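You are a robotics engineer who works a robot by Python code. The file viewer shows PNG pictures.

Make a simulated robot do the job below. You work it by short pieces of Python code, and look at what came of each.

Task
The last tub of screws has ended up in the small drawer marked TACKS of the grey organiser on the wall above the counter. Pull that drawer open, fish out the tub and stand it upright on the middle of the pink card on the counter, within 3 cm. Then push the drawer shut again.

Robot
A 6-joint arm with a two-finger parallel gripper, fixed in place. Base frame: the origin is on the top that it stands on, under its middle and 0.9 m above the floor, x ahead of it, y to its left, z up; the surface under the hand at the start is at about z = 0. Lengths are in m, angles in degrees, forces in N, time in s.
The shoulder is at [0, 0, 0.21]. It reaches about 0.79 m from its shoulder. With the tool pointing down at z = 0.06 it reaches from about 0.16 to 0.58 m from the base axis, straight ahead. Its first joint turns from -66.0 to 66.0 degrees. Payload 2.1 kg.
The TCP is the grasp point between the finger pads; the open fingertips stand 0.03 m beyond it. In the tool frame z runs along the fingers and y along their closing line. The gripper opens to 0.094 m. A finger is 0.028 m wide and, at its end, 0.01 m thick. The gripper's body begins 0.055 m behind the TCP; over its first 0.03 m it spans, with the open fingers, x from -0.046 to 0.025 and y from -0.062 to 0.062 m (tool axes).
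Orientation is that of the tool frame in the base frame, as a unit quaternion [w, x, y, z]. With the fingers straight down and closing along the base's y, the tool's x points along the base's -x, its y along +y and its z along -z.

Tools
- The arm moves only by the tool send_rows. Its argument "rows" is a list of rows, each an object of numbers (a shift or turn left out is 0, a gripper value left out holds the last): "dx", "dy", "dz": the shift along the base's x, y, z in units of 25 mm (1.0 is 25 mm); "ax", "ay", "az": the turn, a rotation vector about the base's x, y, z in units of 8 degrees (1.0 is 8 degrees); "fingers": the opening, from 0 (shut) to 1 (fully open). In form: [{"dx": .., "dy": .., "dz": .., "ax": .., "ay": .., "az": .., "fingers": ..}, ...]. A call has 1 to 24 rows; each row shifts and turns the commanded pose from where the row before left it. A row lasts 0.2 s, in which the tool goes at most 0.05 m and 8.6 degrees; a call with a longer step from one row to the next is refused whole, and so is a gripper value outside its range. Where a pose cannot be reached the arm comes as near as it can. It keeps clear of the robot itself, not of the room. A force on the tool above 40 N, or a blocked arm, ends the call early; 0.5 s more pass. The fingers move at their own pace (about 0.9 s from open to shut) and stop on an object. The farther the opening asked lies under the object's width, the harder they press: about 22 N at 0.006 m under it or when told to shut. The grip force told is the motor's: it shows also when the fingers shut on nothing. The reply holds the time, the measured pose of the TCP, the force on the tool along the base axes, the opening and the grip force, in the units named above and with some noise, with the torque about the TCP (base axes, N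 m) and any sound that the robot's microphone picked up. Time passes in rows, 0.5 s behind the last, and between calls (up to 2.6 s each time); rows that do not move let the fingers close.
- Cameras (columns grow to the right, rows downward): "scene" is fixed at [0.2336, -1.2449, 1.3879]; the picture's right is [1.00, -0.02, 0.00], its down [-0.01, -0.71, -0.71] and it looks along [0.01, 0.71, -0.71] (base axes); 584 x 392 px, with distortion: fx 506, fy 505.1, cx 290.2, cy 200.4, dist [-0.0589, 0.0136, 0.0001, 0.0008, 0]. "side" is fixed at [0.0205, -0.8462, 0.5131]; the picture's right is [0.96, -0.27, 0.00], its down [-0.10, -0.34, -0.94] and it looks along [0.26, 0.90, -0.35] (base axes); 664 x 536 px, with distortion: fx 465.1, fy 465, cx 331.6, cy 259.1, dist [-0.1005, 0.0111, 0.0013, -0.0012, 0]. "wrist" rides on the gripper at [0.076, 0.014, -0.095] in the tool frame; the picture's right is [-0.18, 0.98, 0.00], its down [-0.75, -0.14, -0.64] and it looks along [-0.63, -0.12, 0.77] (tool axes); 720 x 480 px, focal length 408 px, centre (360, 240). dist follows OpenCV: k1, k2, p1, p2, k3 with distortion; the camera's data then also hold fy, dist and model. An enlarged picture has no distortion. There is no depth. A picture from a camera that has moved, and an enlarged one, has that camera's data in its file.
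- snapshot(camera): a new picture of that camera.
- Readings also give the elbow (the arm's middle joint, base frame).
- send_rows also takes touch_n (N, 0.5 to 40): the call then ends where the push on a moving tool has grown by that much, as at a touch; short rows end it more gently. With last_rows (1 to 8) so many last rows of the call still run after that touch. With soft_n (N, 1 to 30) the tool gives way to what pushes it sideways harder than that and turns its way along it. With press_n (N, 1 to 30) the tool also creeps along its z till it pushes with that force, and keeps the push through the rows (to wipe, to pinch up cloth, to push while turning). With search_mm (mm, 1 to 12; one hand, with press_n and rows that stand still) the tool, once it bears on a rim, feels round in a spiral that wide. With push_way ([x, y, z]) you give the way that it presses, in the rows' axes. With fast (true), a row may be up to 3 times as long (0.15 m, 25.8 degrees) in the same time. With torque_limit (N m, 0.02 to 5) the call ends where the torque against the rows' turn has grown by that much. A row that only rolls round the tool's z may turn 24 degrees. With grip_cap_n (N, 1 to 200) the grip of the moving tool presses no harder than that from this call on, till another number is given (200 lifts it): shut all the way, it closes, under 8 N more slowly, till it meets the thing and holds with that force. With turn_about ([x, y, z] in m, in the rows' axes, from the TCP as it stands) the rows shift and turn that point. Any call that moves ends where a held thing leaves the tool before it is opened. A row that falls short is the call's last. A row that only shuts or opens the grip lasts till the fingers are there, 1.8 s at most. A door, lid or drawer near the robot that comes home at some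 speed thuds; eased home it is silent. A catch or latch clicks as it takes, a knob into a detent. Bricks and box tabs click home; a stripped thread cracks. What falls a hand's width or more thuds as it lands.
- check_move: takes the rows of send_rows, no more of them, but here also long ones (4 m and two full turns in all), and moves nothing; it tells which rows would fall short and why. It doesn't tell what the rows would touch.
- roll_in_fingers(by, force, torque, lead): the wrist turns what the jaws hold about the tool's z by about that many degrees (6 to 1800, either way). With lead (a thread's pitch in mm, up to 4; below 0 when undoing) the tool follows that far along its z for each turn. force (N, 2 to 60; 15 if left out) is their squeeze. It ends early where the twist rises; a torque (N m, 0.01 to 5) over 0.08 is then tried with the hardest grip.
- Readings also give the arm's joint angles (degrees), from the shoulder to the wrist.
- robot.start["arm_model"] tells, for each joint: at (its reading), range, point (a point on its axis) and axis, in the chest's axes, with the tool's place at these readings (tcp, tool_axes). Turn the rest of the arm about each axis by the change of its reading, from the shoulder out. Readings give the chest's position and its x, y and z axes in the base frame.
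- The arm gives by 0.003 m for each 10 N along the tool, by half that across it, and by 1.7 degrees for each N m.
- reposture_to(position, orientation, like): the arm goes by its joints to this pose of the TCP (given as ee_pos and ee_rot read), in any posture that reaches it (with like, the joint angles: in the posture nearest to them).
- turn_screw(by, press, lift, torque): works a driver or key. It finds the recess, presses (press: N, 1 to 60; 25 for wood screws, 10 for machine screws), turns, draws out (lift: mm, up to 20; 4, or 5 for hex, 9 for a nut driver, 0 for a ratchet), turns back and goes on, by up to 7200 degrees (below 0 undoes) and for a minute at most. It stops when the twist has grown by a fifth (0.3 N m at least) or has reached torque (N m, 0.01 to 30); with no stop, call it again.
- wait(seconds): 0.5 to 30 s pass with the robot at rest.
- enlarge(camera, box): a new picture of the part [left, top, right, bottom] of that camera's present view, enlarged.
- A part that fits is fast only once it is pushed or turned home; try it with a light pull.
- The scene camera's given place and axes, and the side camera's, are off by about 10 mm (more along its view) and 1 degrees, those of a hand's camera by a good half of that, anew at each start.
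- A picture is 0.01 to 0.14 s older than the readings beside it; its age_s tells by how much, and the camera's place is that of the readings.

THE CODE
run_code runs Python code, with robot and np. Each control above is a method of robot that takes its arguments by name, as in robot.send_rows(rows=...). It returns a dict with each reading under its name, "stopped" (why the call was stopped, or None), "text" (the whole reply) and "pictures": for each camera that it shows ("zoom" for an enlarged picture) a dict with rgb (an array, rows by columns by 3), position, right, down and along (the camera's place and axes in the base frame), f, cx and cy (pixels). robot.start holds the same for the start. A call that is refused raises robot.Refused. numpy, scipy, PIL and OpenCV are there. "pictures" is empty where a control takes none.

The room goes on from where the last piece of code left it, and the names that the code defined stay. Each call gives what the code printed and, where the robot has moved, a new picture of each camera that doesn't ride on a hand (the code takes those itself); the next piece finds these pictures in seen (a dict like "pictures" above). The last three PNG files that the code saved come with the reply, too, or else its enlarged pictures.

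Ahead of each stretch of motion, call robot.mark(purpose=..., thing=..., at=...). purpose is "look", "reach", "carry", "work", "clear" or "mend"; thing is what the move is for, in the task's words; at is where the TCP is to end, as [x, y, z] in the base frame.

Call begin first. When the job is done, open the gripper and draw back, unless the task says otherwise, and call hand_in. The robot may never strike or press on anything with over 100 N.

Request:
begin()

```text
The code runs in /workdir/runs/start0.
clock: 0.0
ee_pos: [0.3263, -0.1113, 0.4309]
ee_rot: [0.0, 0.0, 1.0, -0.001]
wrist_force: [-0.3, -0.7, 0.1]
torque: [0.0, 0.0, -0.01]
finger_gap: 0.0941
gripper_force: 0.1
joint angles: [18.8, 15.6, 0.0, 45.3, -0.1, 89.9, -18.8]
elbow: [0.064, -0.0215, 0.4492]
chest position: [-0.0004, 0.0001, 0.2099]
chest axes: [[1.0, -0.0002, 0.0], [0.0002, 1.0, 0.0], [0.0, 0.0, 1.0]]
at 0 s; pictures: scene, side
```

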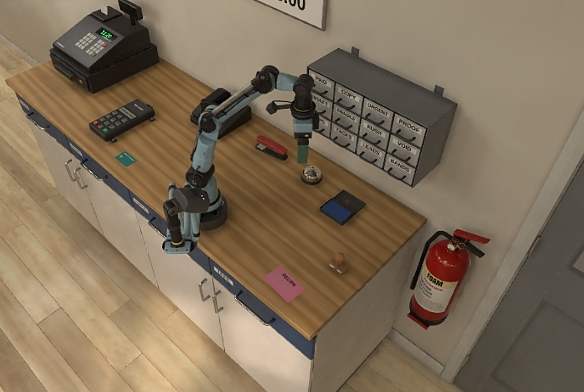

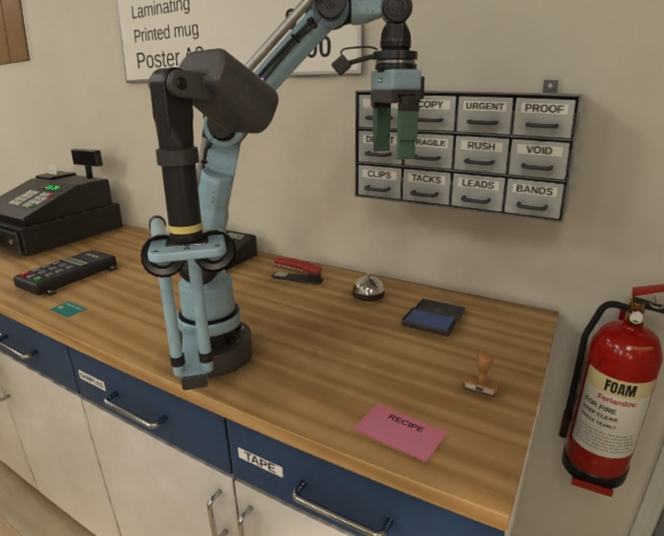

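```python
import json
from PIL import Image
s=robot.start
for k,v in s.items():
    if k not in('pictures',): print(k, v)
for c,p in s['pictures'].items():
    print(c,{k:v for k,v in p.items() if k!='rgb'})
w=robot.snapshot(camera='wrist')
p=w['pictures']['wrist']; print({k:v for k,v in p.items() if k!='rgb'})
Image.fromarray(p['rgb']).save('w0.png')
z1=robot.enlarge(camera='side',box=[340,70,600,240])
z2=robot.enlarge(camera='scene',box=[290,40,470,200])
print({k:v for k,v in z1['pictures']['zoom'].items() if k!='rgb'})
Image.fromarray(z1['pictures']['zoom']['rgb']).save('z1.png')
Image.fromarray(z2['pictures']['zoom']['rgb']).save('z2.png')
```

```text
stopped None
text clock: 0.0
ee_pos: [0.3263, -0.1113, 0.4309]
ee_rot: [0.0, 0.0, 1.0, -0.001]
wrist_force: [-0.3, -0.7, 0.1]
torque: [0.0, 0.0, -0.01]
finger_gap: 0.0941
gripper_force: 0.1
joint angles: [18.8, 15.6, 0.0, 45.3, -0.1, 89.9, -18.8]
elbow: [0.064, -0.0215, 0.4492]
chest position: [-0.0004, 0.0001, 0.2099]
chest axes: [[1.0, -0.0002, 0.0], [0.0002, 1.0, 0.0], [0.0, 0.0, 1.0]]
clock 0.0
ee_pos [0.3263, -0.1113, 0.4309]
ee_rot [0.0, 0.0, 1.0, -0.001]
wrist_force [-0.3, -0.7, 0.1]
torque [0.0, 0.0, -0.01]
finger_gap 0.0941
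gripper_force 0.1
joint angles [18.8, 15.6, 0.0, 45.3, -0.1, 89.9, -18.8]
elbow [0.064, -0.0215, 0.4492]
chest position [-0.0004, 0.0001, 0.2099]
chest axes [[1.0, -0.0002, 0.0], [0.0002, 1.0, 0.0], [0.0, 0.0, 1.0]]
arm_model {'at': [18.82, 15.63, 0.0, 45.35, -0.05, 89.9, -18.78], 'range': [[-64.0, 64.0], [-52.0, 84.0], [0.0, 0.0], [28.0, 167.0], [-164.0, 164.0], [-115.0, 115.0], [-172.0, 172.0]], 'point': [[0.0, 0.0, -0.11], [0.0, 0.0, 0.0], [0.0191, -0.0065, 0.0722], [0.0638, -0.0217, 0.2408], [0.2321, -0.0791, 0.4165], [0.3268, -0.1114, 0.4165], [0.3268, -0.1114, 0.3555]], 'axis': [[0.0, 0.0, -1.0], [0.0, 0.0, 0.0], [0.0, 0.0, 0.0], [0.0, 0.0, 0.0], [0.9466, -0.3226, 0.0], [0.3226, 0.9465, -0.0009], [0.0013, -0.0014, -1.0]], 'slides': [False, False, False, False, False, False, False], 'tcp': [0.327, -0.1116, 0.2205], 'tool_axes': [[-1.0, 0.0006, -0.0013], [0.0006, 1.0, -0.0014], [0.0013, -0.0014, -1.0]]}
scene {'position': array([ 0.2336, -1.2449,  1.3879]), 'right': array([ 0.9998, -0.018 ,  0.    ]), 'down': array([-0.0127, -0.7074, -0.7067]), 'along': array([ 0.0127,  0.7066, -0.7075]), 'f': 506.0, 'cx': 290.2, 'cy': 200.4, 'fy': 505.1, 'dist': array([-0.0589,  0.0136,  0.0001,  0.0008,  0.    ]), 'model': 'radial', 'age_s': 0.027}
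wrist {'position': array([ 0.2517, -0.0972,  0.5253]), 'right': array([ 1.861e-01,  9.825e-01, -5.000e-04]), 'down': array([ 0.7534, -0.1424,  0.642 ]), 'along': array([ 0.6307, -0.1198, -0.7667]), 'f': 408.3, 'cx': 360.0, 'cy': 240.0, 'age_s': 0.023}
side {'position': array([ 0.0205, -0.8462,  0.5131]), 'right': array([ 0.9618, -0.2738,  0.    ]), 'down': array([-0.097 , -0.3407, -0.9352]), 'along': array([ 0.256 ,  0.8994, -0.3542]), 'f': 465.1, 'cx': 331.6, 'cy': 259.1, 'fy': 465.0, 'dist': array([-0.1005,  0.0111,  0.0013, -0.0012,  0.    ]), 'model': 'radial', 'age_s': 0.038}
{'position': array([ 0.2517, -0.0972,  0.5253]), 'right': array([ 1.861e-01,  9.825e-01, -5.000e-04]), 'down': array([ 0.7534, -0.1424,  0.642 ]), 'along': array([ 0.6307, -0.1198, -0.7667]), 'f': 408.3, 'cx': 360.0, 'cy': 240.0, 'age_s': 0.023}
{'position': array([ 0.0205, -0.8462,  0.5131]), 'right': array([ 0.9618, -0.2738,  0.    ]), 'down': array([-0.097 , -0.3407, -0.9352]), 'along': array([ 0.256 ,  0.8994, -0.3542]), 'f': 1118.5, 'cx': -20.2, 'cy': 532.2, 'age_s': 0.038}
at 0 s; pictures: w0.png, z1.png, z2.png
```

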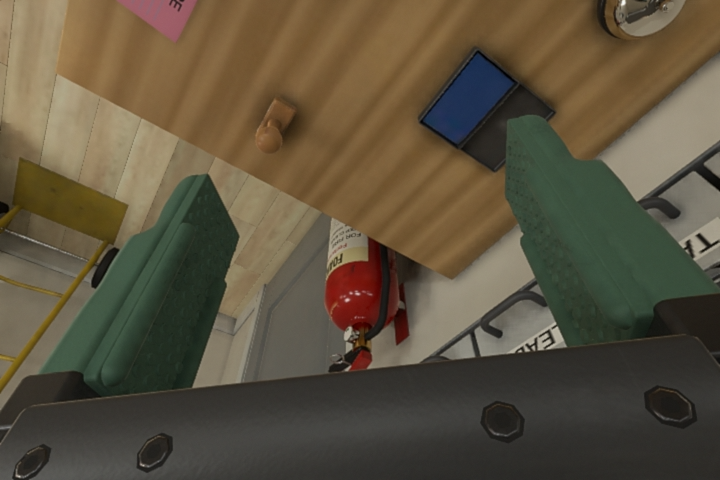

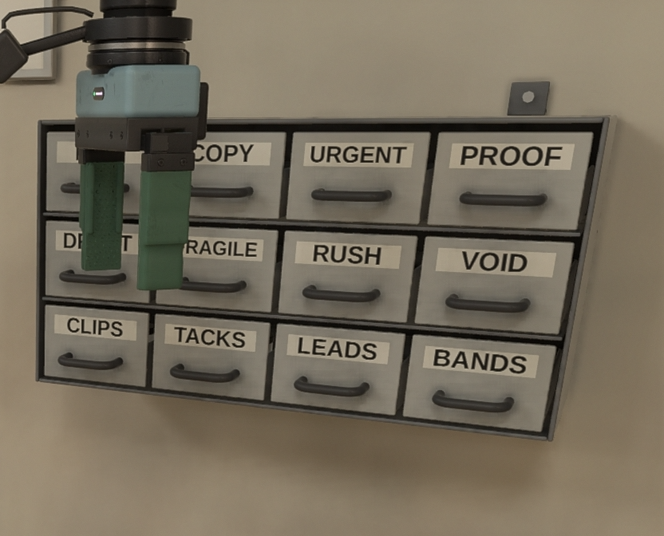

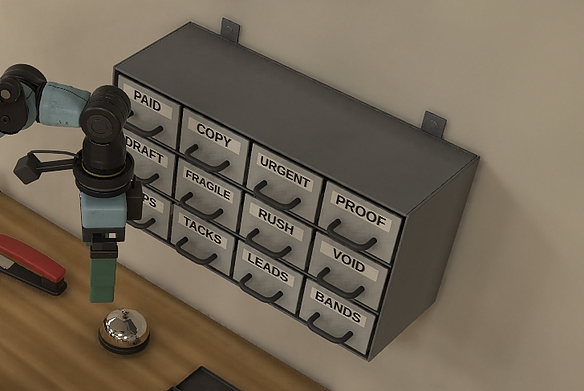

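```python
import cv2
from scipy.spatial.transform import Rotation as Rot
np.set_printoptions(precision=4,suppress=True)
def ray(p,u,v):
    fx=p['f']; fy=p.get('fy',fx)
    if 'dist' in p:
        K=np.array([[fx,0,p['cx']],[0,fy,p['cy']],[0,0,1]])
        x,y=cv2.undistortPoints(np.array([[[u,v]]],float),K,np.array(p['dist']))[0,0]
    else: x,y=(u-p['cx'])/fx,(v-p['cy'])/fy
    d=x*np.array(p['right'])+y*np.array(p['down'])+np.array(p['along'])
    return np.array(p['position']),d/np.linalg.norm(d)
def proj(p,X):
    d=np.array(X)-p['position']; z=d@p['along']; x=d@p['right']/z; y=d@p['down']/z
    if 'dist' in p:
        k1,k2,p1,p2,k3=p['dist']; r=x*x+y*y; c=1+k1*r+k2*r*r+k3*r**3
        x,y=x*c+2*p1*x*y+p2*(r+2*x*x),y*c+p1*(r+2*y*y)+2*p2*x*y
    return np.array([p['f']*x+p['cx'],p.get('fy',p['f'])*y+p['cy']])
def tri(rays):
    A=np.zeros((3,3));b=np.zeros(3)
    for o,d in rays:
        M=np.eye(3)-np.outer(d,d);A+=M;b+=M@o
    X=np.linalg.solve(A,b)
    return X,[float(np.linalg.norm(np.cross(X-o,d))) for o,d in rays]
def onz(p,u,v,z):
    o,d=ray(p,u,v); return o+d*(z-o[2])/d[2]
def zoom(cam,box,name):
    p=robot.enlarge(camera=cam,box=box)['pictures']['zoom']; Image.fromarray(p['rgb']).save(name); return p
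za=zoom('side',[385,150,495,230],'za.png')
zb=zoom('scene',[315,105,412,175],'zb.png')
print(za['rgb'].shape,zb['rgb'].shape)
Z1=z1['pictures']['zoom'];Z2=z2['pictures']['zoom']
for n,a,b in [('TR',(609,118),(411,213)),('BR',(551,440),(369,360)),('TL',(38,121),(113,66))]:
    print(n,tri([ray(Z1,*a),ray(Z2,*b)]))
```

```text
(536, 664, 3) (391, 584, 3)
TR (array([ 0.664 , -0.1321,  0.5231]), [0.03259030036904886, 0.0325903003690488])
BR (array([ 0.6519, -0.1434,  0.2933]), [0.03626060105227535, 0.03626060105227522])
TL (array([0.3459, 0.2195, 0.5179]), [0.03665973092178495, 0.03665973092178493])
at 0 s; pictures: za.png, zb.png
```

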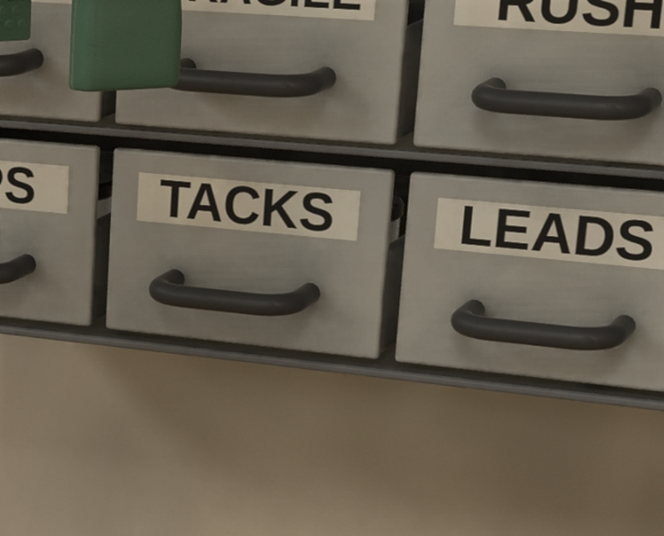

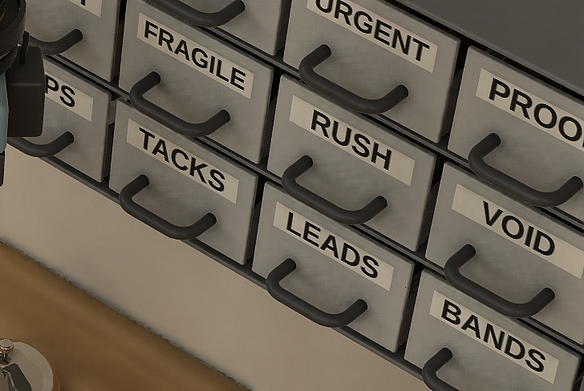

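```python
S=s['pictures']['side'];C=s['pictures']['scene'];W0=p
for cam in (S,C):
    print([proj(cam,[0.3263,-0.1113+y,0.4009]) for y in(-0.052,0.052)],proj(cam,[0,0,0]))
zc=zoom('side',[345,80,455,170],'zc.png')
zd=zoom('scene',[255,105,352,170],'zd.png')
ze=zoom('side',[340,260,580,540-4],'ze.png')
```

```text
[array([399.0954, 159.951 ]), array([375.5533, 151.333 ])] [208.0902 354.1807]
[array([315.5056, 176.668 ]), array([313.6737, 153.6516])] [220.6293 228.3921]
at 0 s; pictures: zc.png, zd.png, ze.png
```

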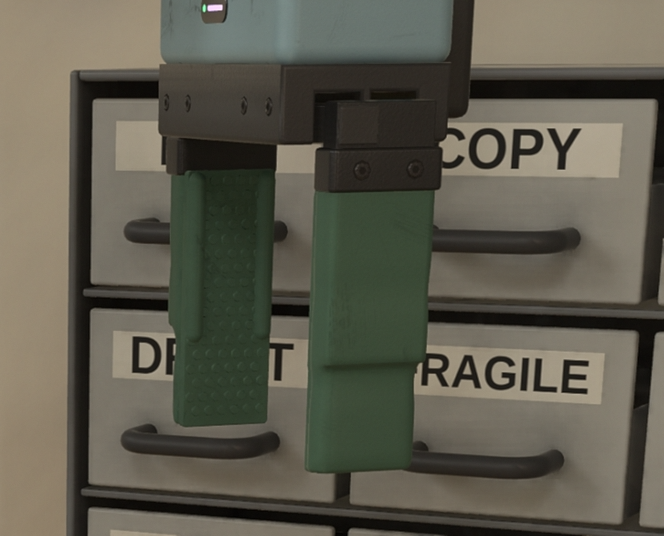

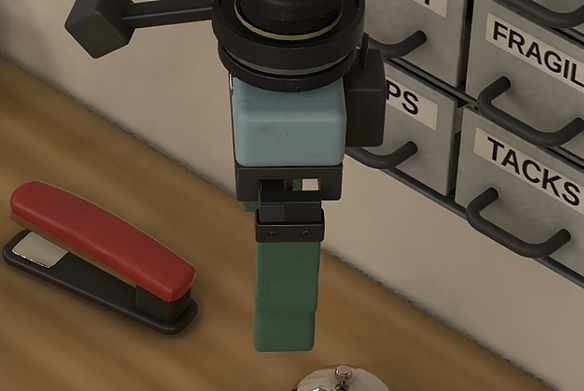

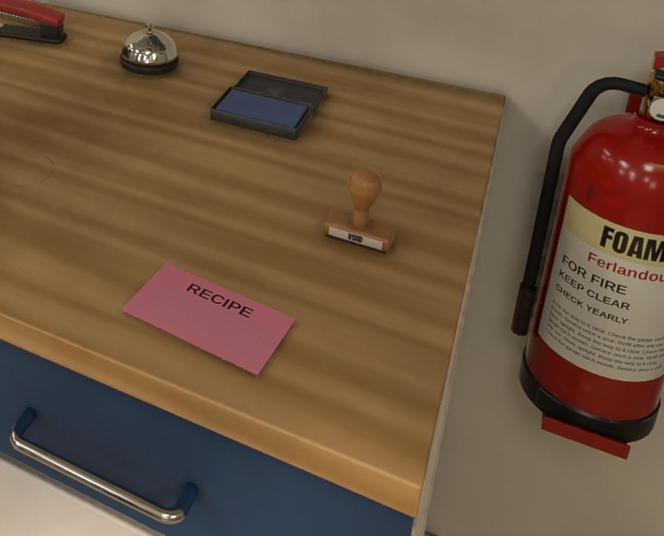

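```python
zf=zoom('scene',[250,240,400,345],'zf.png')
zg=zoom('scene',[290,150,440,250],'zg.png')
zh=zoom('wrist',[400,0,720,380],'zh.png')
```

```text
at 0 s; pictures: zf.png, zg.png, zh.png
```

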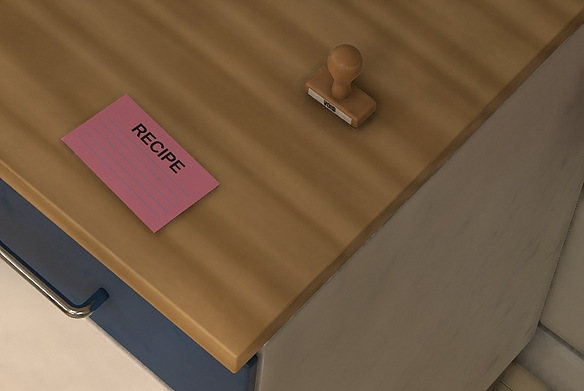

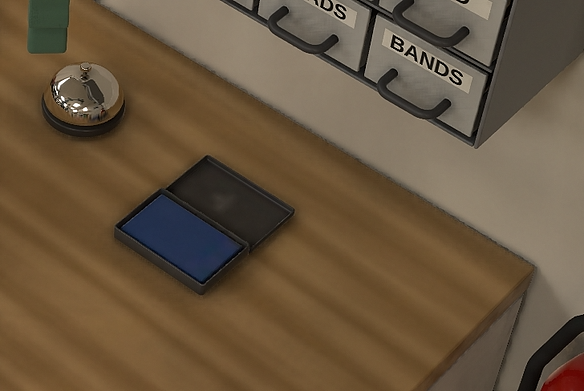

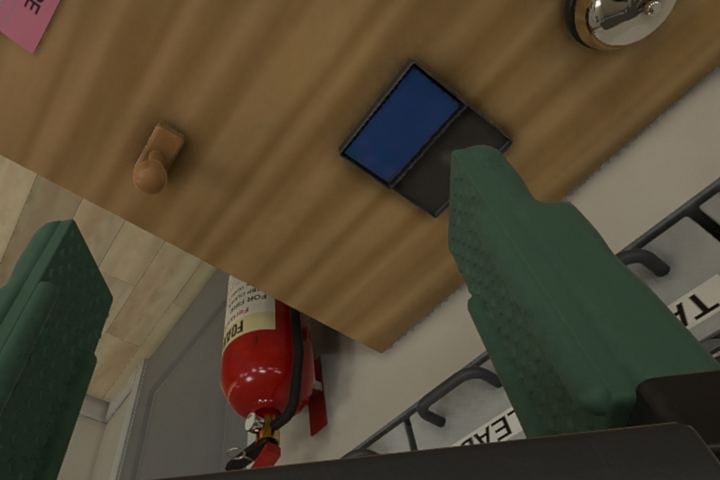

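```python
from scipy.optimize import least_squares
def Rq(q): return Rot.from_quat([q[1],q[2],q[3],q[0]]).as_matrix()
T0=(np.array(s['ee_pos']),Rq(s['ee_rot']))
for q,c in [(S,'side'),(Z1,'side'),(za,'side'),(zc,'side'),(ze,'side'),(C,'scene'),(Z2,'scene'),(zb,'scene'),(zd,'scene'),(zf,'scene'),(zg,'scene'),(W0,'wrist'),(zh,'wrist')]: q['cam']=c
def corr(p,P):
    v=P[p['cam']]; B=np.array([p['right'],p['down'],p['along']]).T
    B2=B@Rot.from_rotvec(v[:3]).as_matrix()
    q=dict(p); q['right'],q['down'],q['along']=B2.T; q['position']=np.array(p['position'])+B@v[3:]
    return q
tp=lambda v,T=T0: T[0]+T[1]@np.array(v)
known=[(tp([0,-0.057,0.03]),zc,(364,471),3),(tp([0,0.047,0.03]),zc,(224,424.5),3),(tp([0,-0.057,0.03]),zd,(283,351),3),
 (tp([0.014,-0.047,0.03]),W0,(207,174),4),(tp([-0.014,-0.047,0.03]),W0,(238,236),4),(tp([0.014,0.047,0.03]),W0,(507,120),4),(tp([-0.014,0.047,0.03]),W0,(505,193),4)]
feats={
 'TR':[(Z1,(609,118)),(Z2,(411,213))],'BR':[(Z1,(551,440)),(Z2,(369,360)),(zg,(475,148))],'TL':[(Z1,(38,121)),(Z2,(113,66)),(zc,(71,72))],
 'tk_tl':[(za,(114,149)),(zb,(119,100))],'tk_tr':[(za,(394,170)),(zb,(257,177))],'tk_br':[(za,(378,358)),(zb,(245,264))],'tk_bl':[(za,(106,327)),(zb,(109,187))],
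 'ld_tl':[(za,(411,172)),(zb,(266,182))],'ld_bl':[(za,(396,360)),(zb,(253,270))],
 'lab_tl':[(za,(138,172)),(zb,(129,121))],'lab_br':[(za,(358,240)),(zb,(235,205))],
 'c1':[(ze,(165,264)),(zf,(127,95))],'c2':[(ze,(296,319)),(zf,(220,184)),(W0,(176,42)),(zh,(33,53))],'c3':[(ze,(257,375)),(zf,(155,232))],'c4':[(ze,(123,310)),(zf,(61,139))],
 'ctrB':[(ze,(506,95)),(zg,(535,266)),(W0,(452,280)),(zh,(382,353))],
 'ctrF':[(ze,(421,490)),(zf,(237,356)),(W0,(57,73))],
 'stamp':[(ze,(365,186)),(zf,(345,62)),(zh,(150,176))],
 'bell':[(ze,(150,26)),(zg,(86,67)),(zh,(654,8))],
 'padFL':[(ze,(211,108)),(zg,(115,226)),(zh,(412,60))],'padFR':[(ze,(297,129)),(zg,(203,286)),(zh,(340,152))],
 'padBR':[(ze,(327,87)),(zg,(295,210)),(zh,(435,217))],'padBL':[(ze,(249,70)),(zg,(208,155)),(zh,(511,142))],
}
zfix={'c1':0,'c2':0,'c3':0,'c4':0,'ctrB':0,'ctrF':0}
cams=['side','scene','wrist']
def BA(feats,known,zfix,extra=None,verbose=True):
    names=list(feats)
    X0=np.concatenate([np.zeros(18)]+[tri([ray(q,*uv) for q,uv in feats[n]])[0] for n in names])
    def unpack(x): return {c:x[6*i:6*i+6] for i,c in enumerate(cams)},{n:x[18+3*i:21+3*i] for i,n in enumerate(names)}
    def res(x):
        P,F=unpack(x); r=[]
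        for c in cams:
            k=0.6 if c=='wrist' else 1
            r+=list(P[c][:3]/np.radians(0.8*k))+list(P[c][3:]/(np.array([0.008,0.008,0.015])*k))
        cache={}
        def cc(q):
            if id(q) not in cache: cache[id(q)]=corr(q,P)
            return cache[id(q)]
        for X,q,uv,sg in known: r+=list((proj(cc(q),X)-uv)/sg)
        for n in names:
            for q,uv in feats[n]: r+=list((proj(cc(q),F[n])-uv)/(3.0 if n.startswith('ctr') else 1.5))
            if n in zfix: r.append((F[n][2]-zfix[n])/0.002)
        if extra: r+=extra(F)
        return np.array(r)
    o=least_squares(res,X0,loss='soft_l1')
    P,F=unpack(o.x)
    if verbose:
        for c in cams: print(c,np.degrees(P[c][:3]),P[c][3:])
        for n in names: print(n,F[n],[np.round(proj(corr(q,P),F[n])-uv,1).tolist() for q,uv in feats[n]])
        for X,q,uv,sg in known: print(q['cam'],proj(corr(q,P),X)-uv)
    return P,F
ex=lambda F:[(F['TR'][2]-F['TL'][2])/0.001,(F['TR'][0]-F['BR'][0])/0.001,(F['TR'][1]-F['BR'][1])/0.001]
P,F=BA(feats,known,zfix,ex)
d=F['TR']-F['TL'];print(np.linalg.norm(d),np.degrees(np.arctan2(d[1],d[0])))
d=F['ctrB']-F['ctrF'];print(np.linalg.norm(d),np.degrees(np.arctan2(d[1],d[0])))
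print('card',np.mean([F['c%d'%i] for i in(1,2,3,4)],0))
```

```text
side [ 0.1217 -0.7402  0.2495] [0.     0.0017 0.0061]
scene [-1.5204  1.4319  0.0145] [0.0029 0.003  0.0069]
wrist [-0.467  -0.1188  0.2717] [ 0.0006 -0.004   0.0086]
TR [ 0.6836 -0.1337  0.5012] [[-0.5, -0.4], [-1.0, 2.1]]
BR [ 0.6829 -0.1337  0.261 ] [[-0.4, 0.3], [0.3, 1.3], [2.0, -0.8]]
TL [0.3577 0.1875 0.501 ] [[-0.1, -0.3], [0.6, 0.3], [-0.1, -0.1]]
tk_tl [0.4447 0.1044 0.3349] [[0.4, 0.2], [-0.6, -0.4]]
tk_tr [0.5191 0.0293 0.3357] [[-0.0, -0.0], [0.0, 0.0]]
tk_br [0.52   0.0311 0.2668] [[-0.0, -0.0], [0.0, 0.0]]
tk_bl [0.4443 0.1038 0.2674] [[-0.2, -0.1], [0.3, 0.2]]
ld_tl [0.5238 0.0253 0.3353] [[0.2, 0.1], [-0.3, -0.3]]
ld_bl [0.524  0.0253 0.2671] [[0.0, 0.0], [-0.0, -0.0]]
lab_tl [0.45   0.0933 0.3279] [[0.7, 0.3], [-1.1, -0.7]]
lab_br [0.5097 0.0342 0.3103] [[-0.2, -0.1], [0.3, 0.3]]
c1 [ 0.2638 -0.2355 -0.0001] [[1.0, 0.5], [-0.8, -0.8]]
c2 [ 0.3441 -0.3339  0.0005] [[-0.1, 0.4], [0.5, -0.2], [0.0, -0.2], [-0.1, -0.2]]
c3 [ 0.2851 -0.3806 -0.    ] [[0.2, 0.2], [-0.2, -0.3]]
c4 [ 0.2054 -0.2836  0.0007] [[-0.8, 0.5], [0.9, -0.1]]
ctrB [ 0.81   -0.0348 -0.    ] [[-0.6, -0.6], [0.4, 0.4], [0.2, -0.4], [-0.3, 0.2]]
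ctrF [ 0.3482 -0.4988 -0.0015] [[0.6, -2.9], [0.1, 0.7], [-2.7, -0.6]]
stamp [ 0.4572 -0.249   0.0594] [[-0.5, -0.5], [0.3, 0.7], [0.0, 0.1]]
bell [0.3966 0.1864 0.0578] [[-0.1, -0.3], [0.7, 0.1], [-0.1, -0.5]]
padFL [0.4132 0.0084 0.0171] [[-0.3, -0.1], [-0.6, 0.5], [0.3, 0.8]]
padFR [ 0.4899 -0.0647  0.0143] [[-0.9, 0.7], [-0.0, -0.3], [-0.2, 0.9]]
padBR [0.5897 0.0341 0.0086] [[0.3, -0.0], [-0.3, 0.2], [0.2, 0.1]]
padBL [0.5136 0.1081 0.01  ] [[0.3, -0.3], [-0.1, 0.4], [0.3, -0.0]]
side [-0.4127  0.0721]
side [ 0.8183 -0.5522]
scene [ 0.1553 -0.1128]
wrist [ 1.1418 -2.787 ]
wrist [2.7439 0.3568]
wrist [-1.1864 -2.1403]
wrist [-2.1825  2.235 ]
0.45753667988092656 -44.58331693541031
0.6546887087586665 45.139435307063636
card [ 0.2746 -0.3084  0.0003]
at 0 s; pictures: none, as the robot has not moved
```

```python
ang=np.radians(45.2); A=np.array([np.cos(ang),np.sin(ang),0]); B=np.array([-np.sin(ang),np.cos(ang),0]); Z=np.array([0,0,1.])
room=lambda X: np.array([X@A,X@B,X[2]]); base=lambda a,b,z: a*A+b*B+z*Z
def T2(*obs): 
    X,e=tri([ray(corr(q,P),*uv) for q,uv in obs]); return X,room(X),np.round(e,4)
for n in ['tk_tl','tk_tr','tk_bl','tk_br','TR','TL','BR','ctrB']: print(n,room(F[n]))
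print('legL',T2((za,(174,279)),(zb,(141,181))))
print('legR',T2((za,(310,292)),(zb,(210,219))))
print('barL',T2((za,(163,292)),(zb,(127,203))))
print('barR',T2((za,(282,305)),(zb,(185,234))))
zi=zoom('scene',[140,90,290,270],'zi.png')
zj=zoom('side',[100,20,340,400],'zj.png')
zk=zoom('side',[430,165,470,200],'zk.png')
```

```text
tk_tl [ 0.3874 -0.242   0.3349]
tk_tr [ 0.3866 -0.3477  0.3357]
tk_bl [ 0.3867 -0.2421  0.2674]
tk_br [ 0.3885 -0.347   0.2668]
TR [ 0.3868 -0.5792  0.5012]
TL [ 0.3851 -0.1217  0.501 ]
BR [ 0.3863 -0.5788  0.261 ]
ctrB [ 0.5461 -0.5993 -0.    ]
legL (array([0.4604, 0.0818, 0.2898]), array([ 0.3825, -0.2691,  0.2898]), array([0.0007, 0.0007]))
legR (array([0.4982, 0.0459, 0.2897]), array([ 0.3837, -0.3212,  0.2897]), array([0.0003, 0.0003]))
barL (array([0.4491, 0.0636, 0.2888]), array([ 0.3616, -0.2738,  0.2888]), array([0.0007, 0.0007]))
barR (array([0.4817, 0.0344, 0.2883]), array([ 0.3638, -0.3176,  0.2883]), array([0.0001, 0.0001]))
at 0 s; pictures: zi.png, zj.png, zk.png
```

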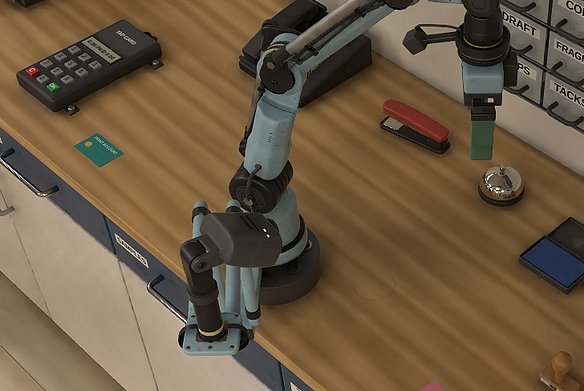

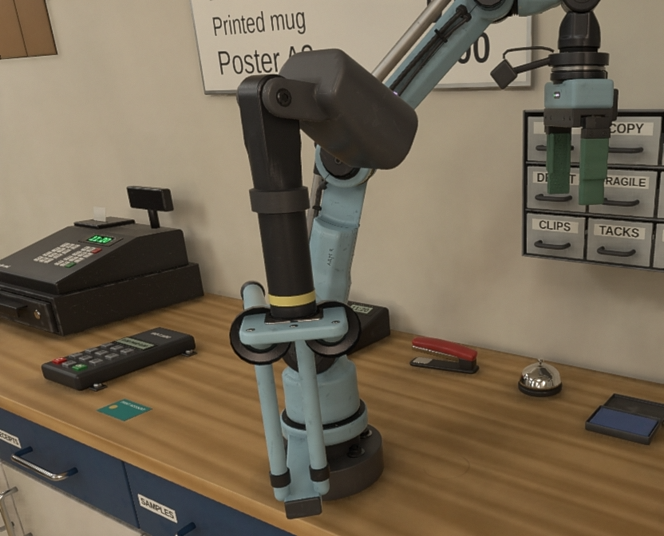

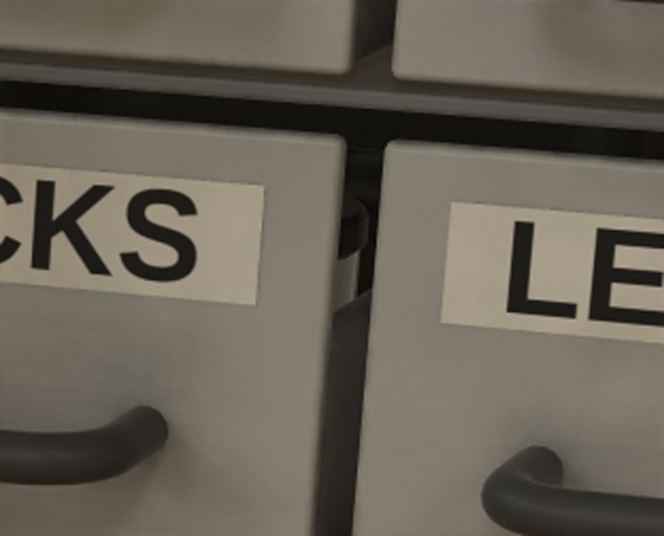

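```python
for q,c in[(zi,'scene'),(zj,'side'),(zk,'side')]: q['cam']=c
print('head',T2((zi,(245,240)),(zj,(350,110))))
print('headtip',T2((zi,(278,245)),(zj,(412,125))))
print('ring',T2((zi,(210,335)),(zj,(292,300))))
cur=dict(s)
def pose(): return np.array(cur['ee_pos']),Rq(cur['ee_rot'])
def rows_from(poses,start=None,fing=None):
    p0,R0=start if start is not None else pose(); rows=[]
    for i,(p1,R1) in enumerate(poses):
        d=(p1-p0)/0.025; w=np.degrees(Rot.from_matrix(R1@R0.T).as_rotvec())/8
        r=dict(dx=d[0],dy=d[1],dz=d[2],ax=w[0],ay=w[1],az=w[2]); r={k:float(v) for k,v in r.items()}
        if fing is not None:
            f=fing[i] if hasattr(fing,'__len__') else fing
            if f is not None: r['fingers']=float(f)
        rows.append(r); p0,R0=p1,R1
    return rows
def slerp(R0,R1,t): return Rot.from_rotvec(t*Rot.from_matrix(R1@R0.T).as_rotvec()).as_matrix()@R0
def frame(z,x):
    z=z/np.linalg.norm(z); x=x-z*(x@z); x/=np.linalg.norm(x); return np.array([x,np.cross(z,x),z]).T
for name,xd in[('cam left',B),('cam right',-B)]:
    Rg=frame(A,xd)
    print(name,np.degrees(Rot.from_matrix(Rg@pose()[1].T).magnitude()))
    p0,R0=pose(); pp=base(0.29,-0.295,0.289)
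    ps=[(p0+(pp-p0)*t,slerp(R0,Rg,t)) for t in np.linspace(0,1,15)[1:]]+[(base(a,-0.295,0.289),Rg) for a in(0.32,0.345,0.3,0.26,0.22,0.19,0.16)]
    print(robot.check_move(rows=rows_from(ps))['text'])
```

```text
head (array([ 0.0488, -0.4098,  0.5069]), array([-0.2564, -0.3234,  0.5069]), array([0.0014, 0.0014]))
headtip (array([ 0.0859, -0.4102,  0.4978]), array([-0.2305, -0.35  ,  0.4978]), array([0.0005, 0.0005]))
ring (array([ 0.0013, -0.4564,  0.399 ]), array([-0.3229, -0.3225,  0.399 ]), array([0.0006, 0.0006]))
cam left 98.44872131465412
every row is in reach
cam right 148.70398256932256
would fall short: row 14, 15, 16, 17, 18, 19, 20, 21 (row 14: joint 6 at its end (1 is at the shoulder); short by 0.011 m and 9.0 degrees; another posture of the arm reaches the last pose)
at 0 s; pictures: scene, side
```

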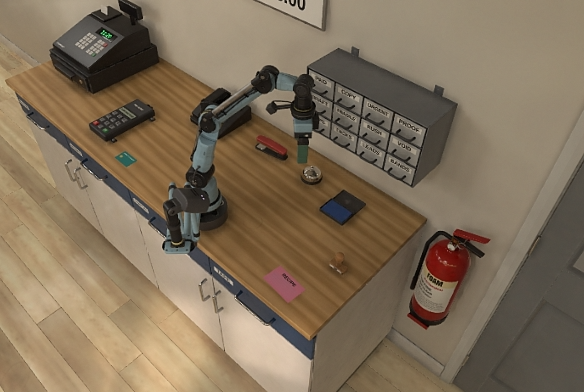

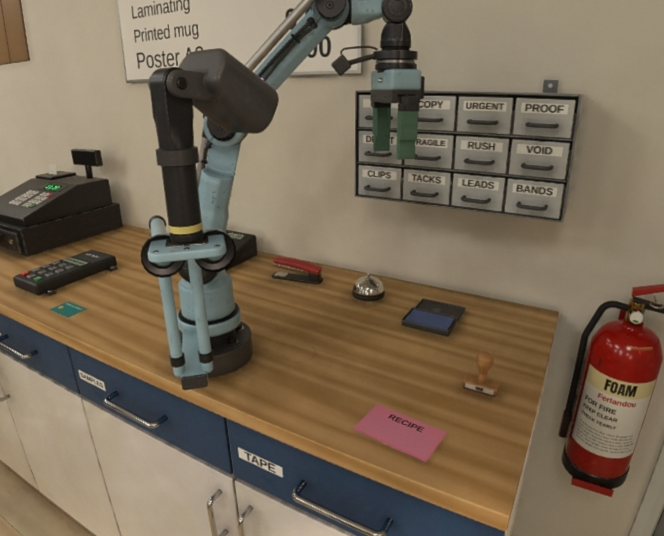

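```python
def ease(n,r=0.25):
    t=(np.arange(n)+0.5)/n; v=np.minimum(1,np.minimum(t,1-t)/r+0.15); c=np.cumsum(v); return c/c[-1]
def bez(pts,t):
    pts=[np.array(q,float) for q in pts]
    while len(pts)>1: pts=[(1-t)*a+t*b for a,b in zip(pts[:-1],pts[1:])]
    return pts[0]
def rowmax(rows):
    return max(np.linalg.norm([r['dx'],r['dy'],r['dz']])*0.025 for r in rows),max(np.linalg.norm([r['ax'],r['ay'],r['az']])*8 for r in rows)
def go(rows,**k):
    global cur
    cur=robot.send_rows(rows=rows,**k); print(cur['text']); print('room',room(pose()[0])); return cur
def wsnap(name):
    q=robot.snapshot(camera='wrist')['pictures']['wrist']; q['cam']='wrist'; Image.fromarray(q['rgb']).save(name); return q
Rg=frame(A,B); p0,R0=pose(); pp=base(0.295,-0.295,0.289)
ts=ease(15)
ps=[(bez([p0,base(0.20,-0.297,0.295),pp],t),slerp(R0,Rg,t)) for t in ts]
rows=rows_from(ps,fing=[1-(1-0.42)*t for t in ts]); print(rowmax(rows),robot.check_move(rows=rows)['text'])
robot.mark(purpose='reach',thing='handle of the drawer marked TACKS',at=base(0.342,-0.295,0.289).tolist())
go(rows); cmd=ps[-1]
W1=wsnap('w1.png')
zl=zoom('side',[350,140,490,240],'zl.png'); zl['cam']='side'
zm=zoom('scene',[285,110,385,190],'zm.png'); zm['cam']='scene'
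```

```text
(np.float64(0.020691621294034047), np.float64(8.003961082492212)) every row is in reach
clock: 3.5
ee_pos: [0.4177, 0.0008, 0.2878]
ee_rot: [0.269, 0.271, 0.651, 0.656]
wrist_force: [-0.4, 0.3, 0.3]
torque: [0.02, 0.01, 0.01]
finger_gap: 0.039
gripper_force: 0.0
joint angles: [26.2, 6.6, 0.0, 133.0, 90.2, 71.4, 0.2]
elbow: [0.024, -0.0145, 0.4583]
joints allow a turn about the tool's z of: [170.0, -170.0]
chest position: [-0.0004, 0.0001, 0.2099]
chest axes: [[1.0, 0.0, 0.0], [0.0, 1.0, 0.0], [0.0, 0.0, 1.0]]
room [ 0.2949 -0.2958  0.2878]
at 4 s; pictures: scene, side, w1.png, zl.png, zm.png
```

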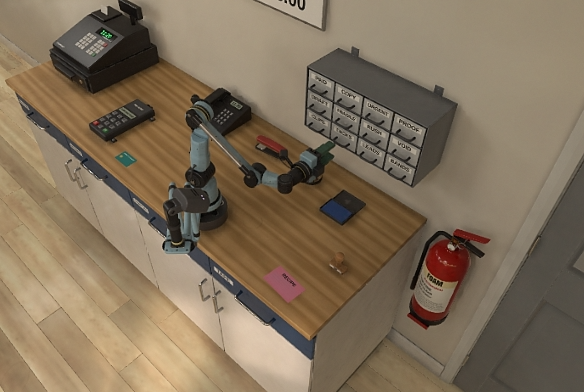

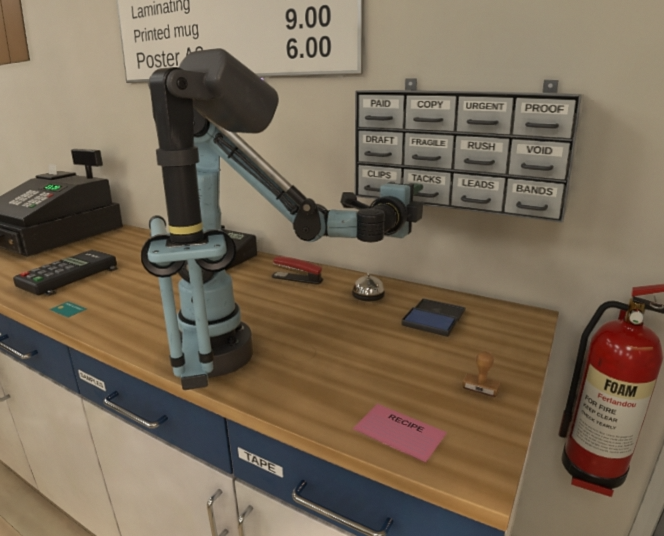

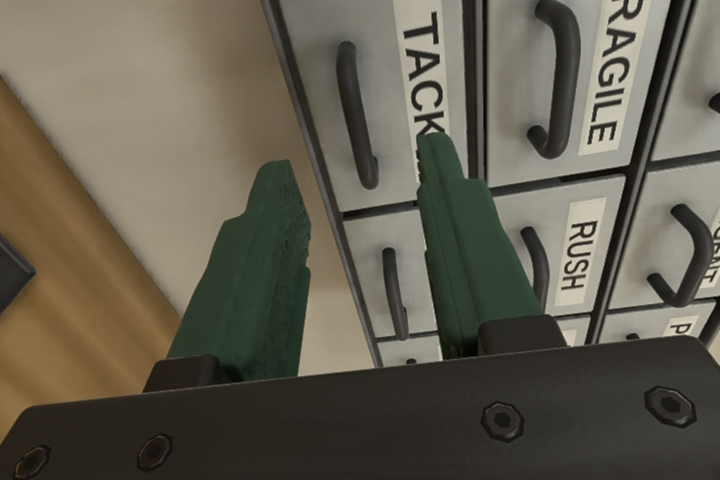

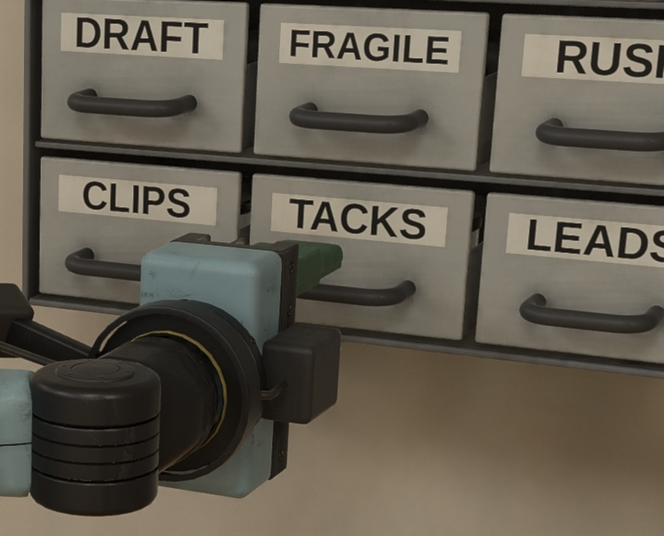

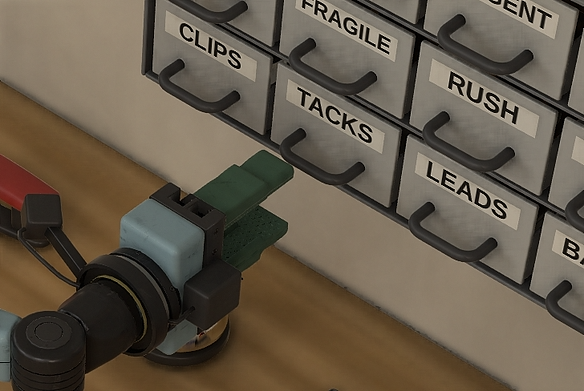

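```python
T1=pose()
feats['tk_br']+=[(W1,(341,211)),(zl,(461,341)),(zm,(391,213))]
feats['ld_bl']+=[(W1,(344,221)),(zl,(475,343)),(zm,(398,217))]
feats['fr_br']=[(W1,(488,187)),(zl,(476,172)),(zm,(403,119))]
feats['fr_tr']=[(W1,(630,164)),(zl,(489,13)),(zm,(413,34))]
feats['ru_tl']=[(W1,(626,176)),(zl,(503,15)),(zm,(421,39))]
known+=[(tp([-0.014,0.0295,0.03],T1),zm,(294,166),3),(tp([0.014,0.0295,0.03],T1),zm,(263,149),3),(tp([-0.014,0.0295,0.03],T1),zl,(343,246),3),
        (tp([0.014,-0.0195,0.03],T1),W1,(289,160),4),(tp([0.014,0.0195,0.03],T1),W1,(418,135),4)]
P,F=BA(feats,known,zfix,ex)
for n in ['tk_tl','tk_tr','tk_bl','tk_br','fr_br','fr_tr','TR','TL','BR','ctrB']: print(n,room(F[n]))
print('legL',T2((za,(174,279)),(zb,(141,181))))
print('legR',T2((za,(310,292)),(zb,(210,219))))
print('barL',T2((za,(163,292)),(zb,(127,203))))
print('barR',T2((za,(282,305)),(zb,(185,234))))
im=W1['rgb'].copy(); q=corr(W1,P)
for z in(0.289,0.289+0.078):
    pts=[proj(q,base(a,b,z)) for a,b in[(0.387,-0.269),(0.363,-0.269),(0.363,-0.321),(0.387,-0.321)]]
    cv2.polylines(im,[np.round(pts).astype(np.int32)],False,(255,0,0),1)
Image.fromarray(im).save('o.png')
```

```text
side [ 0.2085 -0.5579  0.214 ] [-0.0024  0.0031  0.0051]
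scene [-1.4809  1.4425  0.0896] [0.0028 0.0045 0.0056]
wrist [-0.4757 -0.2481  0.3215] [ 0.0002 -0.0034  0.0085]
TR [ 0.6835 -0.1357  0.502 ] [[-0.3, -0.1], [-1.2, 1.9]]
BR [ 0.6829 -0.1358  0.2619] [[-0.4, 0.4], [0.3, 1.2], [1.9, -0.9]]
TL [0.3581 0.1864 0.5016] [[-0.0, -0.3], [0.4, 0.2], [-0.1, -0.2]]
tk_tl [0.4451 0.1029 0.3356] [[0.5, 0.2], [-0.7, -0.5]]
tk_tr [0.5194 0.0276 0.3364] [[0.1, 0.1], [-0.1, -0.1]]
tk_br [0.5202 0.029  0.2674] [[0.2, 0.8], [-0.1, 0.6], [-0.3, 0.1], [0.5, -0.9], [-1.0, -5.7]]
tk_bl [0.4447 0.1022 0.2681] [[-0.2, -0.1], [0.3, 0.3]]
ld_tl [0.524  0.0236 0.3361] [[0.3, 0.2], [-0.5, -0.4]]
ld_bl [0.5245 0.0238 0.2675] [[-0.1, 1.0], [0.1, 0.1], [-0.5, 0.5], [0.6, -1.1], [-0.8, -4.9]]
lab_tl [0.4504 0.0918 0.3285] [[0.7, 0.3], [-1.2, -0.8]]
lab_br [0.51   0.0325 0.311 ] [[-0.1, -0.1], [0.2, 0.2]]
c1 [ 0.2637 -0.2362 -0.0001] [[0.9, 0.5], [-0.7, -0.8]]
c2 [ 0.3438 -0.3352  0.0008] [[0.0, 0.3], [0.5, -0.0], [0.1, -0.3], [0.0, -0.3]]
c3 [ 0.2848 -0.3814 -0.0001] [[0.2, 0.1], [-0.2, -0.2]]
c4 [ 0.2053 -0.2842  0.0007] [[-0.8, 0.4], [0.9, -0.0]]
ctrB [ 0.8104 -0.0367  0.0002] [[-1.1, 0.0], [0.8, 0.7], [0.3, -0.4], [-0.1, 0.2]]
ctrF [ 0.3477 -0.4999 -0.0014] [[0.8, -3.0], [-0.1, 0.8], [-2.2, -0.8]]
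stamp [ 0.4571 -0.2504  0.0599] [[-0.5, -0.6], [0.3, 0.7], [0.0, -0.0]]
bell [0.3971 0.1844 0.0591] [[-0.3, -0.5], [0.9, 0.2], [-0.1, -0.5]]
padFL [0.4135 0.0069 0.0179] [[-0.5, -0.2], [-0.4, 0.5], [0.3, 0.8]]
padFR [ 0.49   -0.0663  0.0151] [[-1.1, 0.7], [0.1, -0.3], [-0.3, 0.9]]
padBR [0.5898 0.0321 0.0097] [[-0.0, -0.0], [-0.1, 0.2], [0.2, 0.2]]
padBL [0.5139 0.1061 0.0112] [[-0.1, -0.4], [-0.0, 0.5], [0.2, 0.1]]
fr_br [0.5202 0.029  0.345 ] [[-0.7, 0.3], [-0.2, -0.7], [-0.1, 0.0]]
fr_tr [0.5197 0.0289 0.4141] [[0.1, -0.1], [-0.8, -0.3], [1.4, 1.1]]
ru_tl [0.524  0.0241 0.4135] [[0.3, -0.4], [-0.4, -0.2], [1.0, 1.4]]
side [-0.6118  0.0605]
side [ 0.0155 -0.0943]
scene [-0.5748 -1.2573]
wrist [ 3.3974 -4.4192]
wrist [ 4.8312 -1.2063]
wrist [ 0.8202 -4.2988]
wrist [-0.2524  0.3128]
scene [1.1634 2.6339]
scene [-0.0691  0.7184]
side [0.474  3.0702]
wrist [1.7749 0.5205]
wrist [-5.2762  4.3105]
tk_tl [ 0.3867 -0.2433  0.3356]
tk_tr [ 0.3856 -0.3491  0.3364]
tk_bl [ 0.3859 -0.2435  0.2681]
tk_br [ 0.3871 -0.3487  0.2674]
fr_br [ 0.3871 -0.3487  0.345 ]
fr_tr [ 0.3867 -0.3484  0.4141]
TR [ 0.3853 -0.5806  0.502 ]
TL [ 0.3846 -0.1227  0.5016]
BR [ 0.3848 -0.5802  0.2619]
ctrB [ 0.545  -0.6009  0.0002]
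legL (array([0.4609, 0.0802, 0.2905]), array([ 0.3816, -0.2705,  0.2905]), array([0.0007, 0.0007]))
legR (array([0.4986, 0.0443, 0.2905]), array([ 0.3827, -0.3226,  0.2905]), array([0.0002, 0.0002]))
barL (array([0.4495, 0.0622, 0.2894]), array([ 0.3608, -0.2752,  0.2894]), array([0.0008, 0.0008]))
barR (array([0.482 , 0.0328, 0.289 ]), array([ 0.3629, -0.3189,  0.289 ]), array([0.0002, 0.0002]))
at 4 s; pictures: o.png
```

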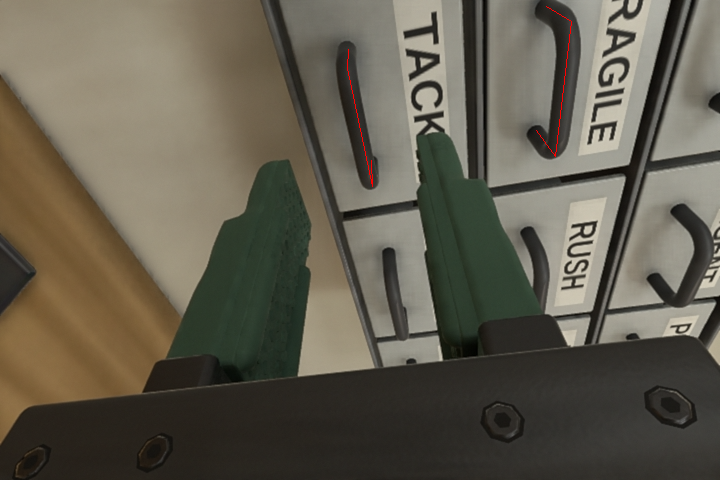

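```python
pg=base(0.346,-0.2955,0.290)
ts=ease(6)
ps=[(cmd[0]+(pg-cmd[0])*t,Rg) for t in ts]
rows=rows_from(ps,start=cmd,fing=[0.42,0.42,0.38,0.34,0.3,0.3])+[dict(fingers=0.0)]
go(rows); cmd=ps[-1]
W2=wsnap('w2.png')
zm2=zoom('scene',[295,105,392,175],'zm.png')
```

```text
clock: 5.8
ee_pos: [0.4538, 0.0385, 0.2889]
ee_rot: [0.269, 0.27, 0.654, 0.653]
wrist_force: [-0.2, -0.6, -0.3]
torque: [-0.06, 0.02, 0.0]
finger_gap: 0.0074
gripper_force: 22.3
joint angles: [17.8, 10.6, 0.0, 131.8, 89.9, 63.1, 0.1]
elbow: [0.044, -0.0136, 0.4558]
joints allow a turn about the tool's z of: [170.0, -170.0]
chest position: [-0.0004, 0.0001, 0.2099]
chest axes: [[1.0, 0.0, 0.0], [0.0, 1.0, 0.0], [0.0, 0.0, 1.0]]
room [ 0.3471 -0.2949  0.2889]
at 6 s; pictures: scene, side, w2.png, zm.png
```

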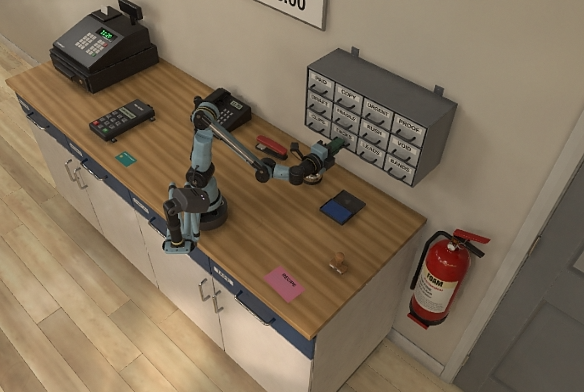

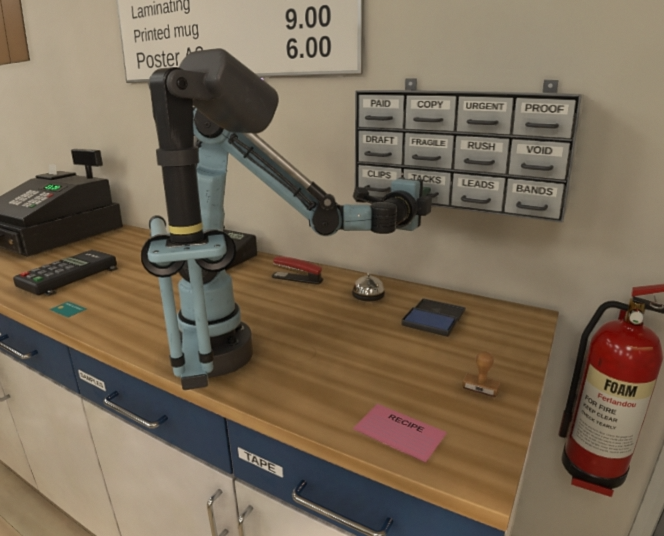

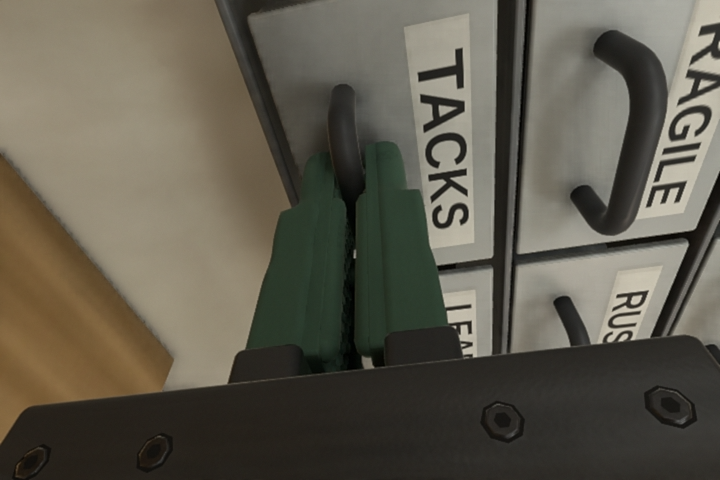

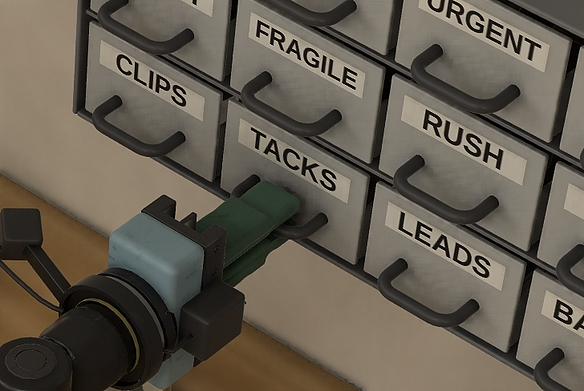

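```python
pe=cmd[0]-0.10*A
robot.mark(purpose='work',thing='drawer marked TACKS',at=pe.tolist())
ts=ease(12)
ps=[(cmd[0]+(pe-cmd[0])*t,Rg) for t in ts]
go(rows_from(ps,start=cmd),touch_n=12); print(cur['stopped']); cmd=ps[-1]
W3=wsnap('w3.png')
zn=zoom('side',[350,150,470,245],'zn.png'); zn['cam']='side'
zo=zoom('scene',[285,110,382,180],'zo.png'); zo['cam']='scene'
```

```text
clock: 10.4
ee_pos: [0.3828, -0.0334, 0.2891]
ee_rot: [0.268, 0.269, 0.655, 0.653]
wrist_force: [-3.9, 3.6, -0.1]
torque: [-0.08, 0.02, 0.0]
finger_gap: 0.0074
gripper_force: 21.6
joint angles: [35.3, 3.9, 0.0, 132.9, 89.8, 80.6, 0.1]
elbow: [0.0146, -0.0106, 0.4575]
joints allow a turn about the tool's z of: [170.0, -170.0]
chest position: [-0.0004, 0.0001, 0.2099]
chest axes: [[1.0, 0.0, 0.0], [0.0, 1.0, 0.0], [0.0, 0.0, 1.0]]
room [ 0.246  -0.2952  0.2891]
None
at 10 s; pictures: scene, side, w3.png, zn.png, zo.png
```

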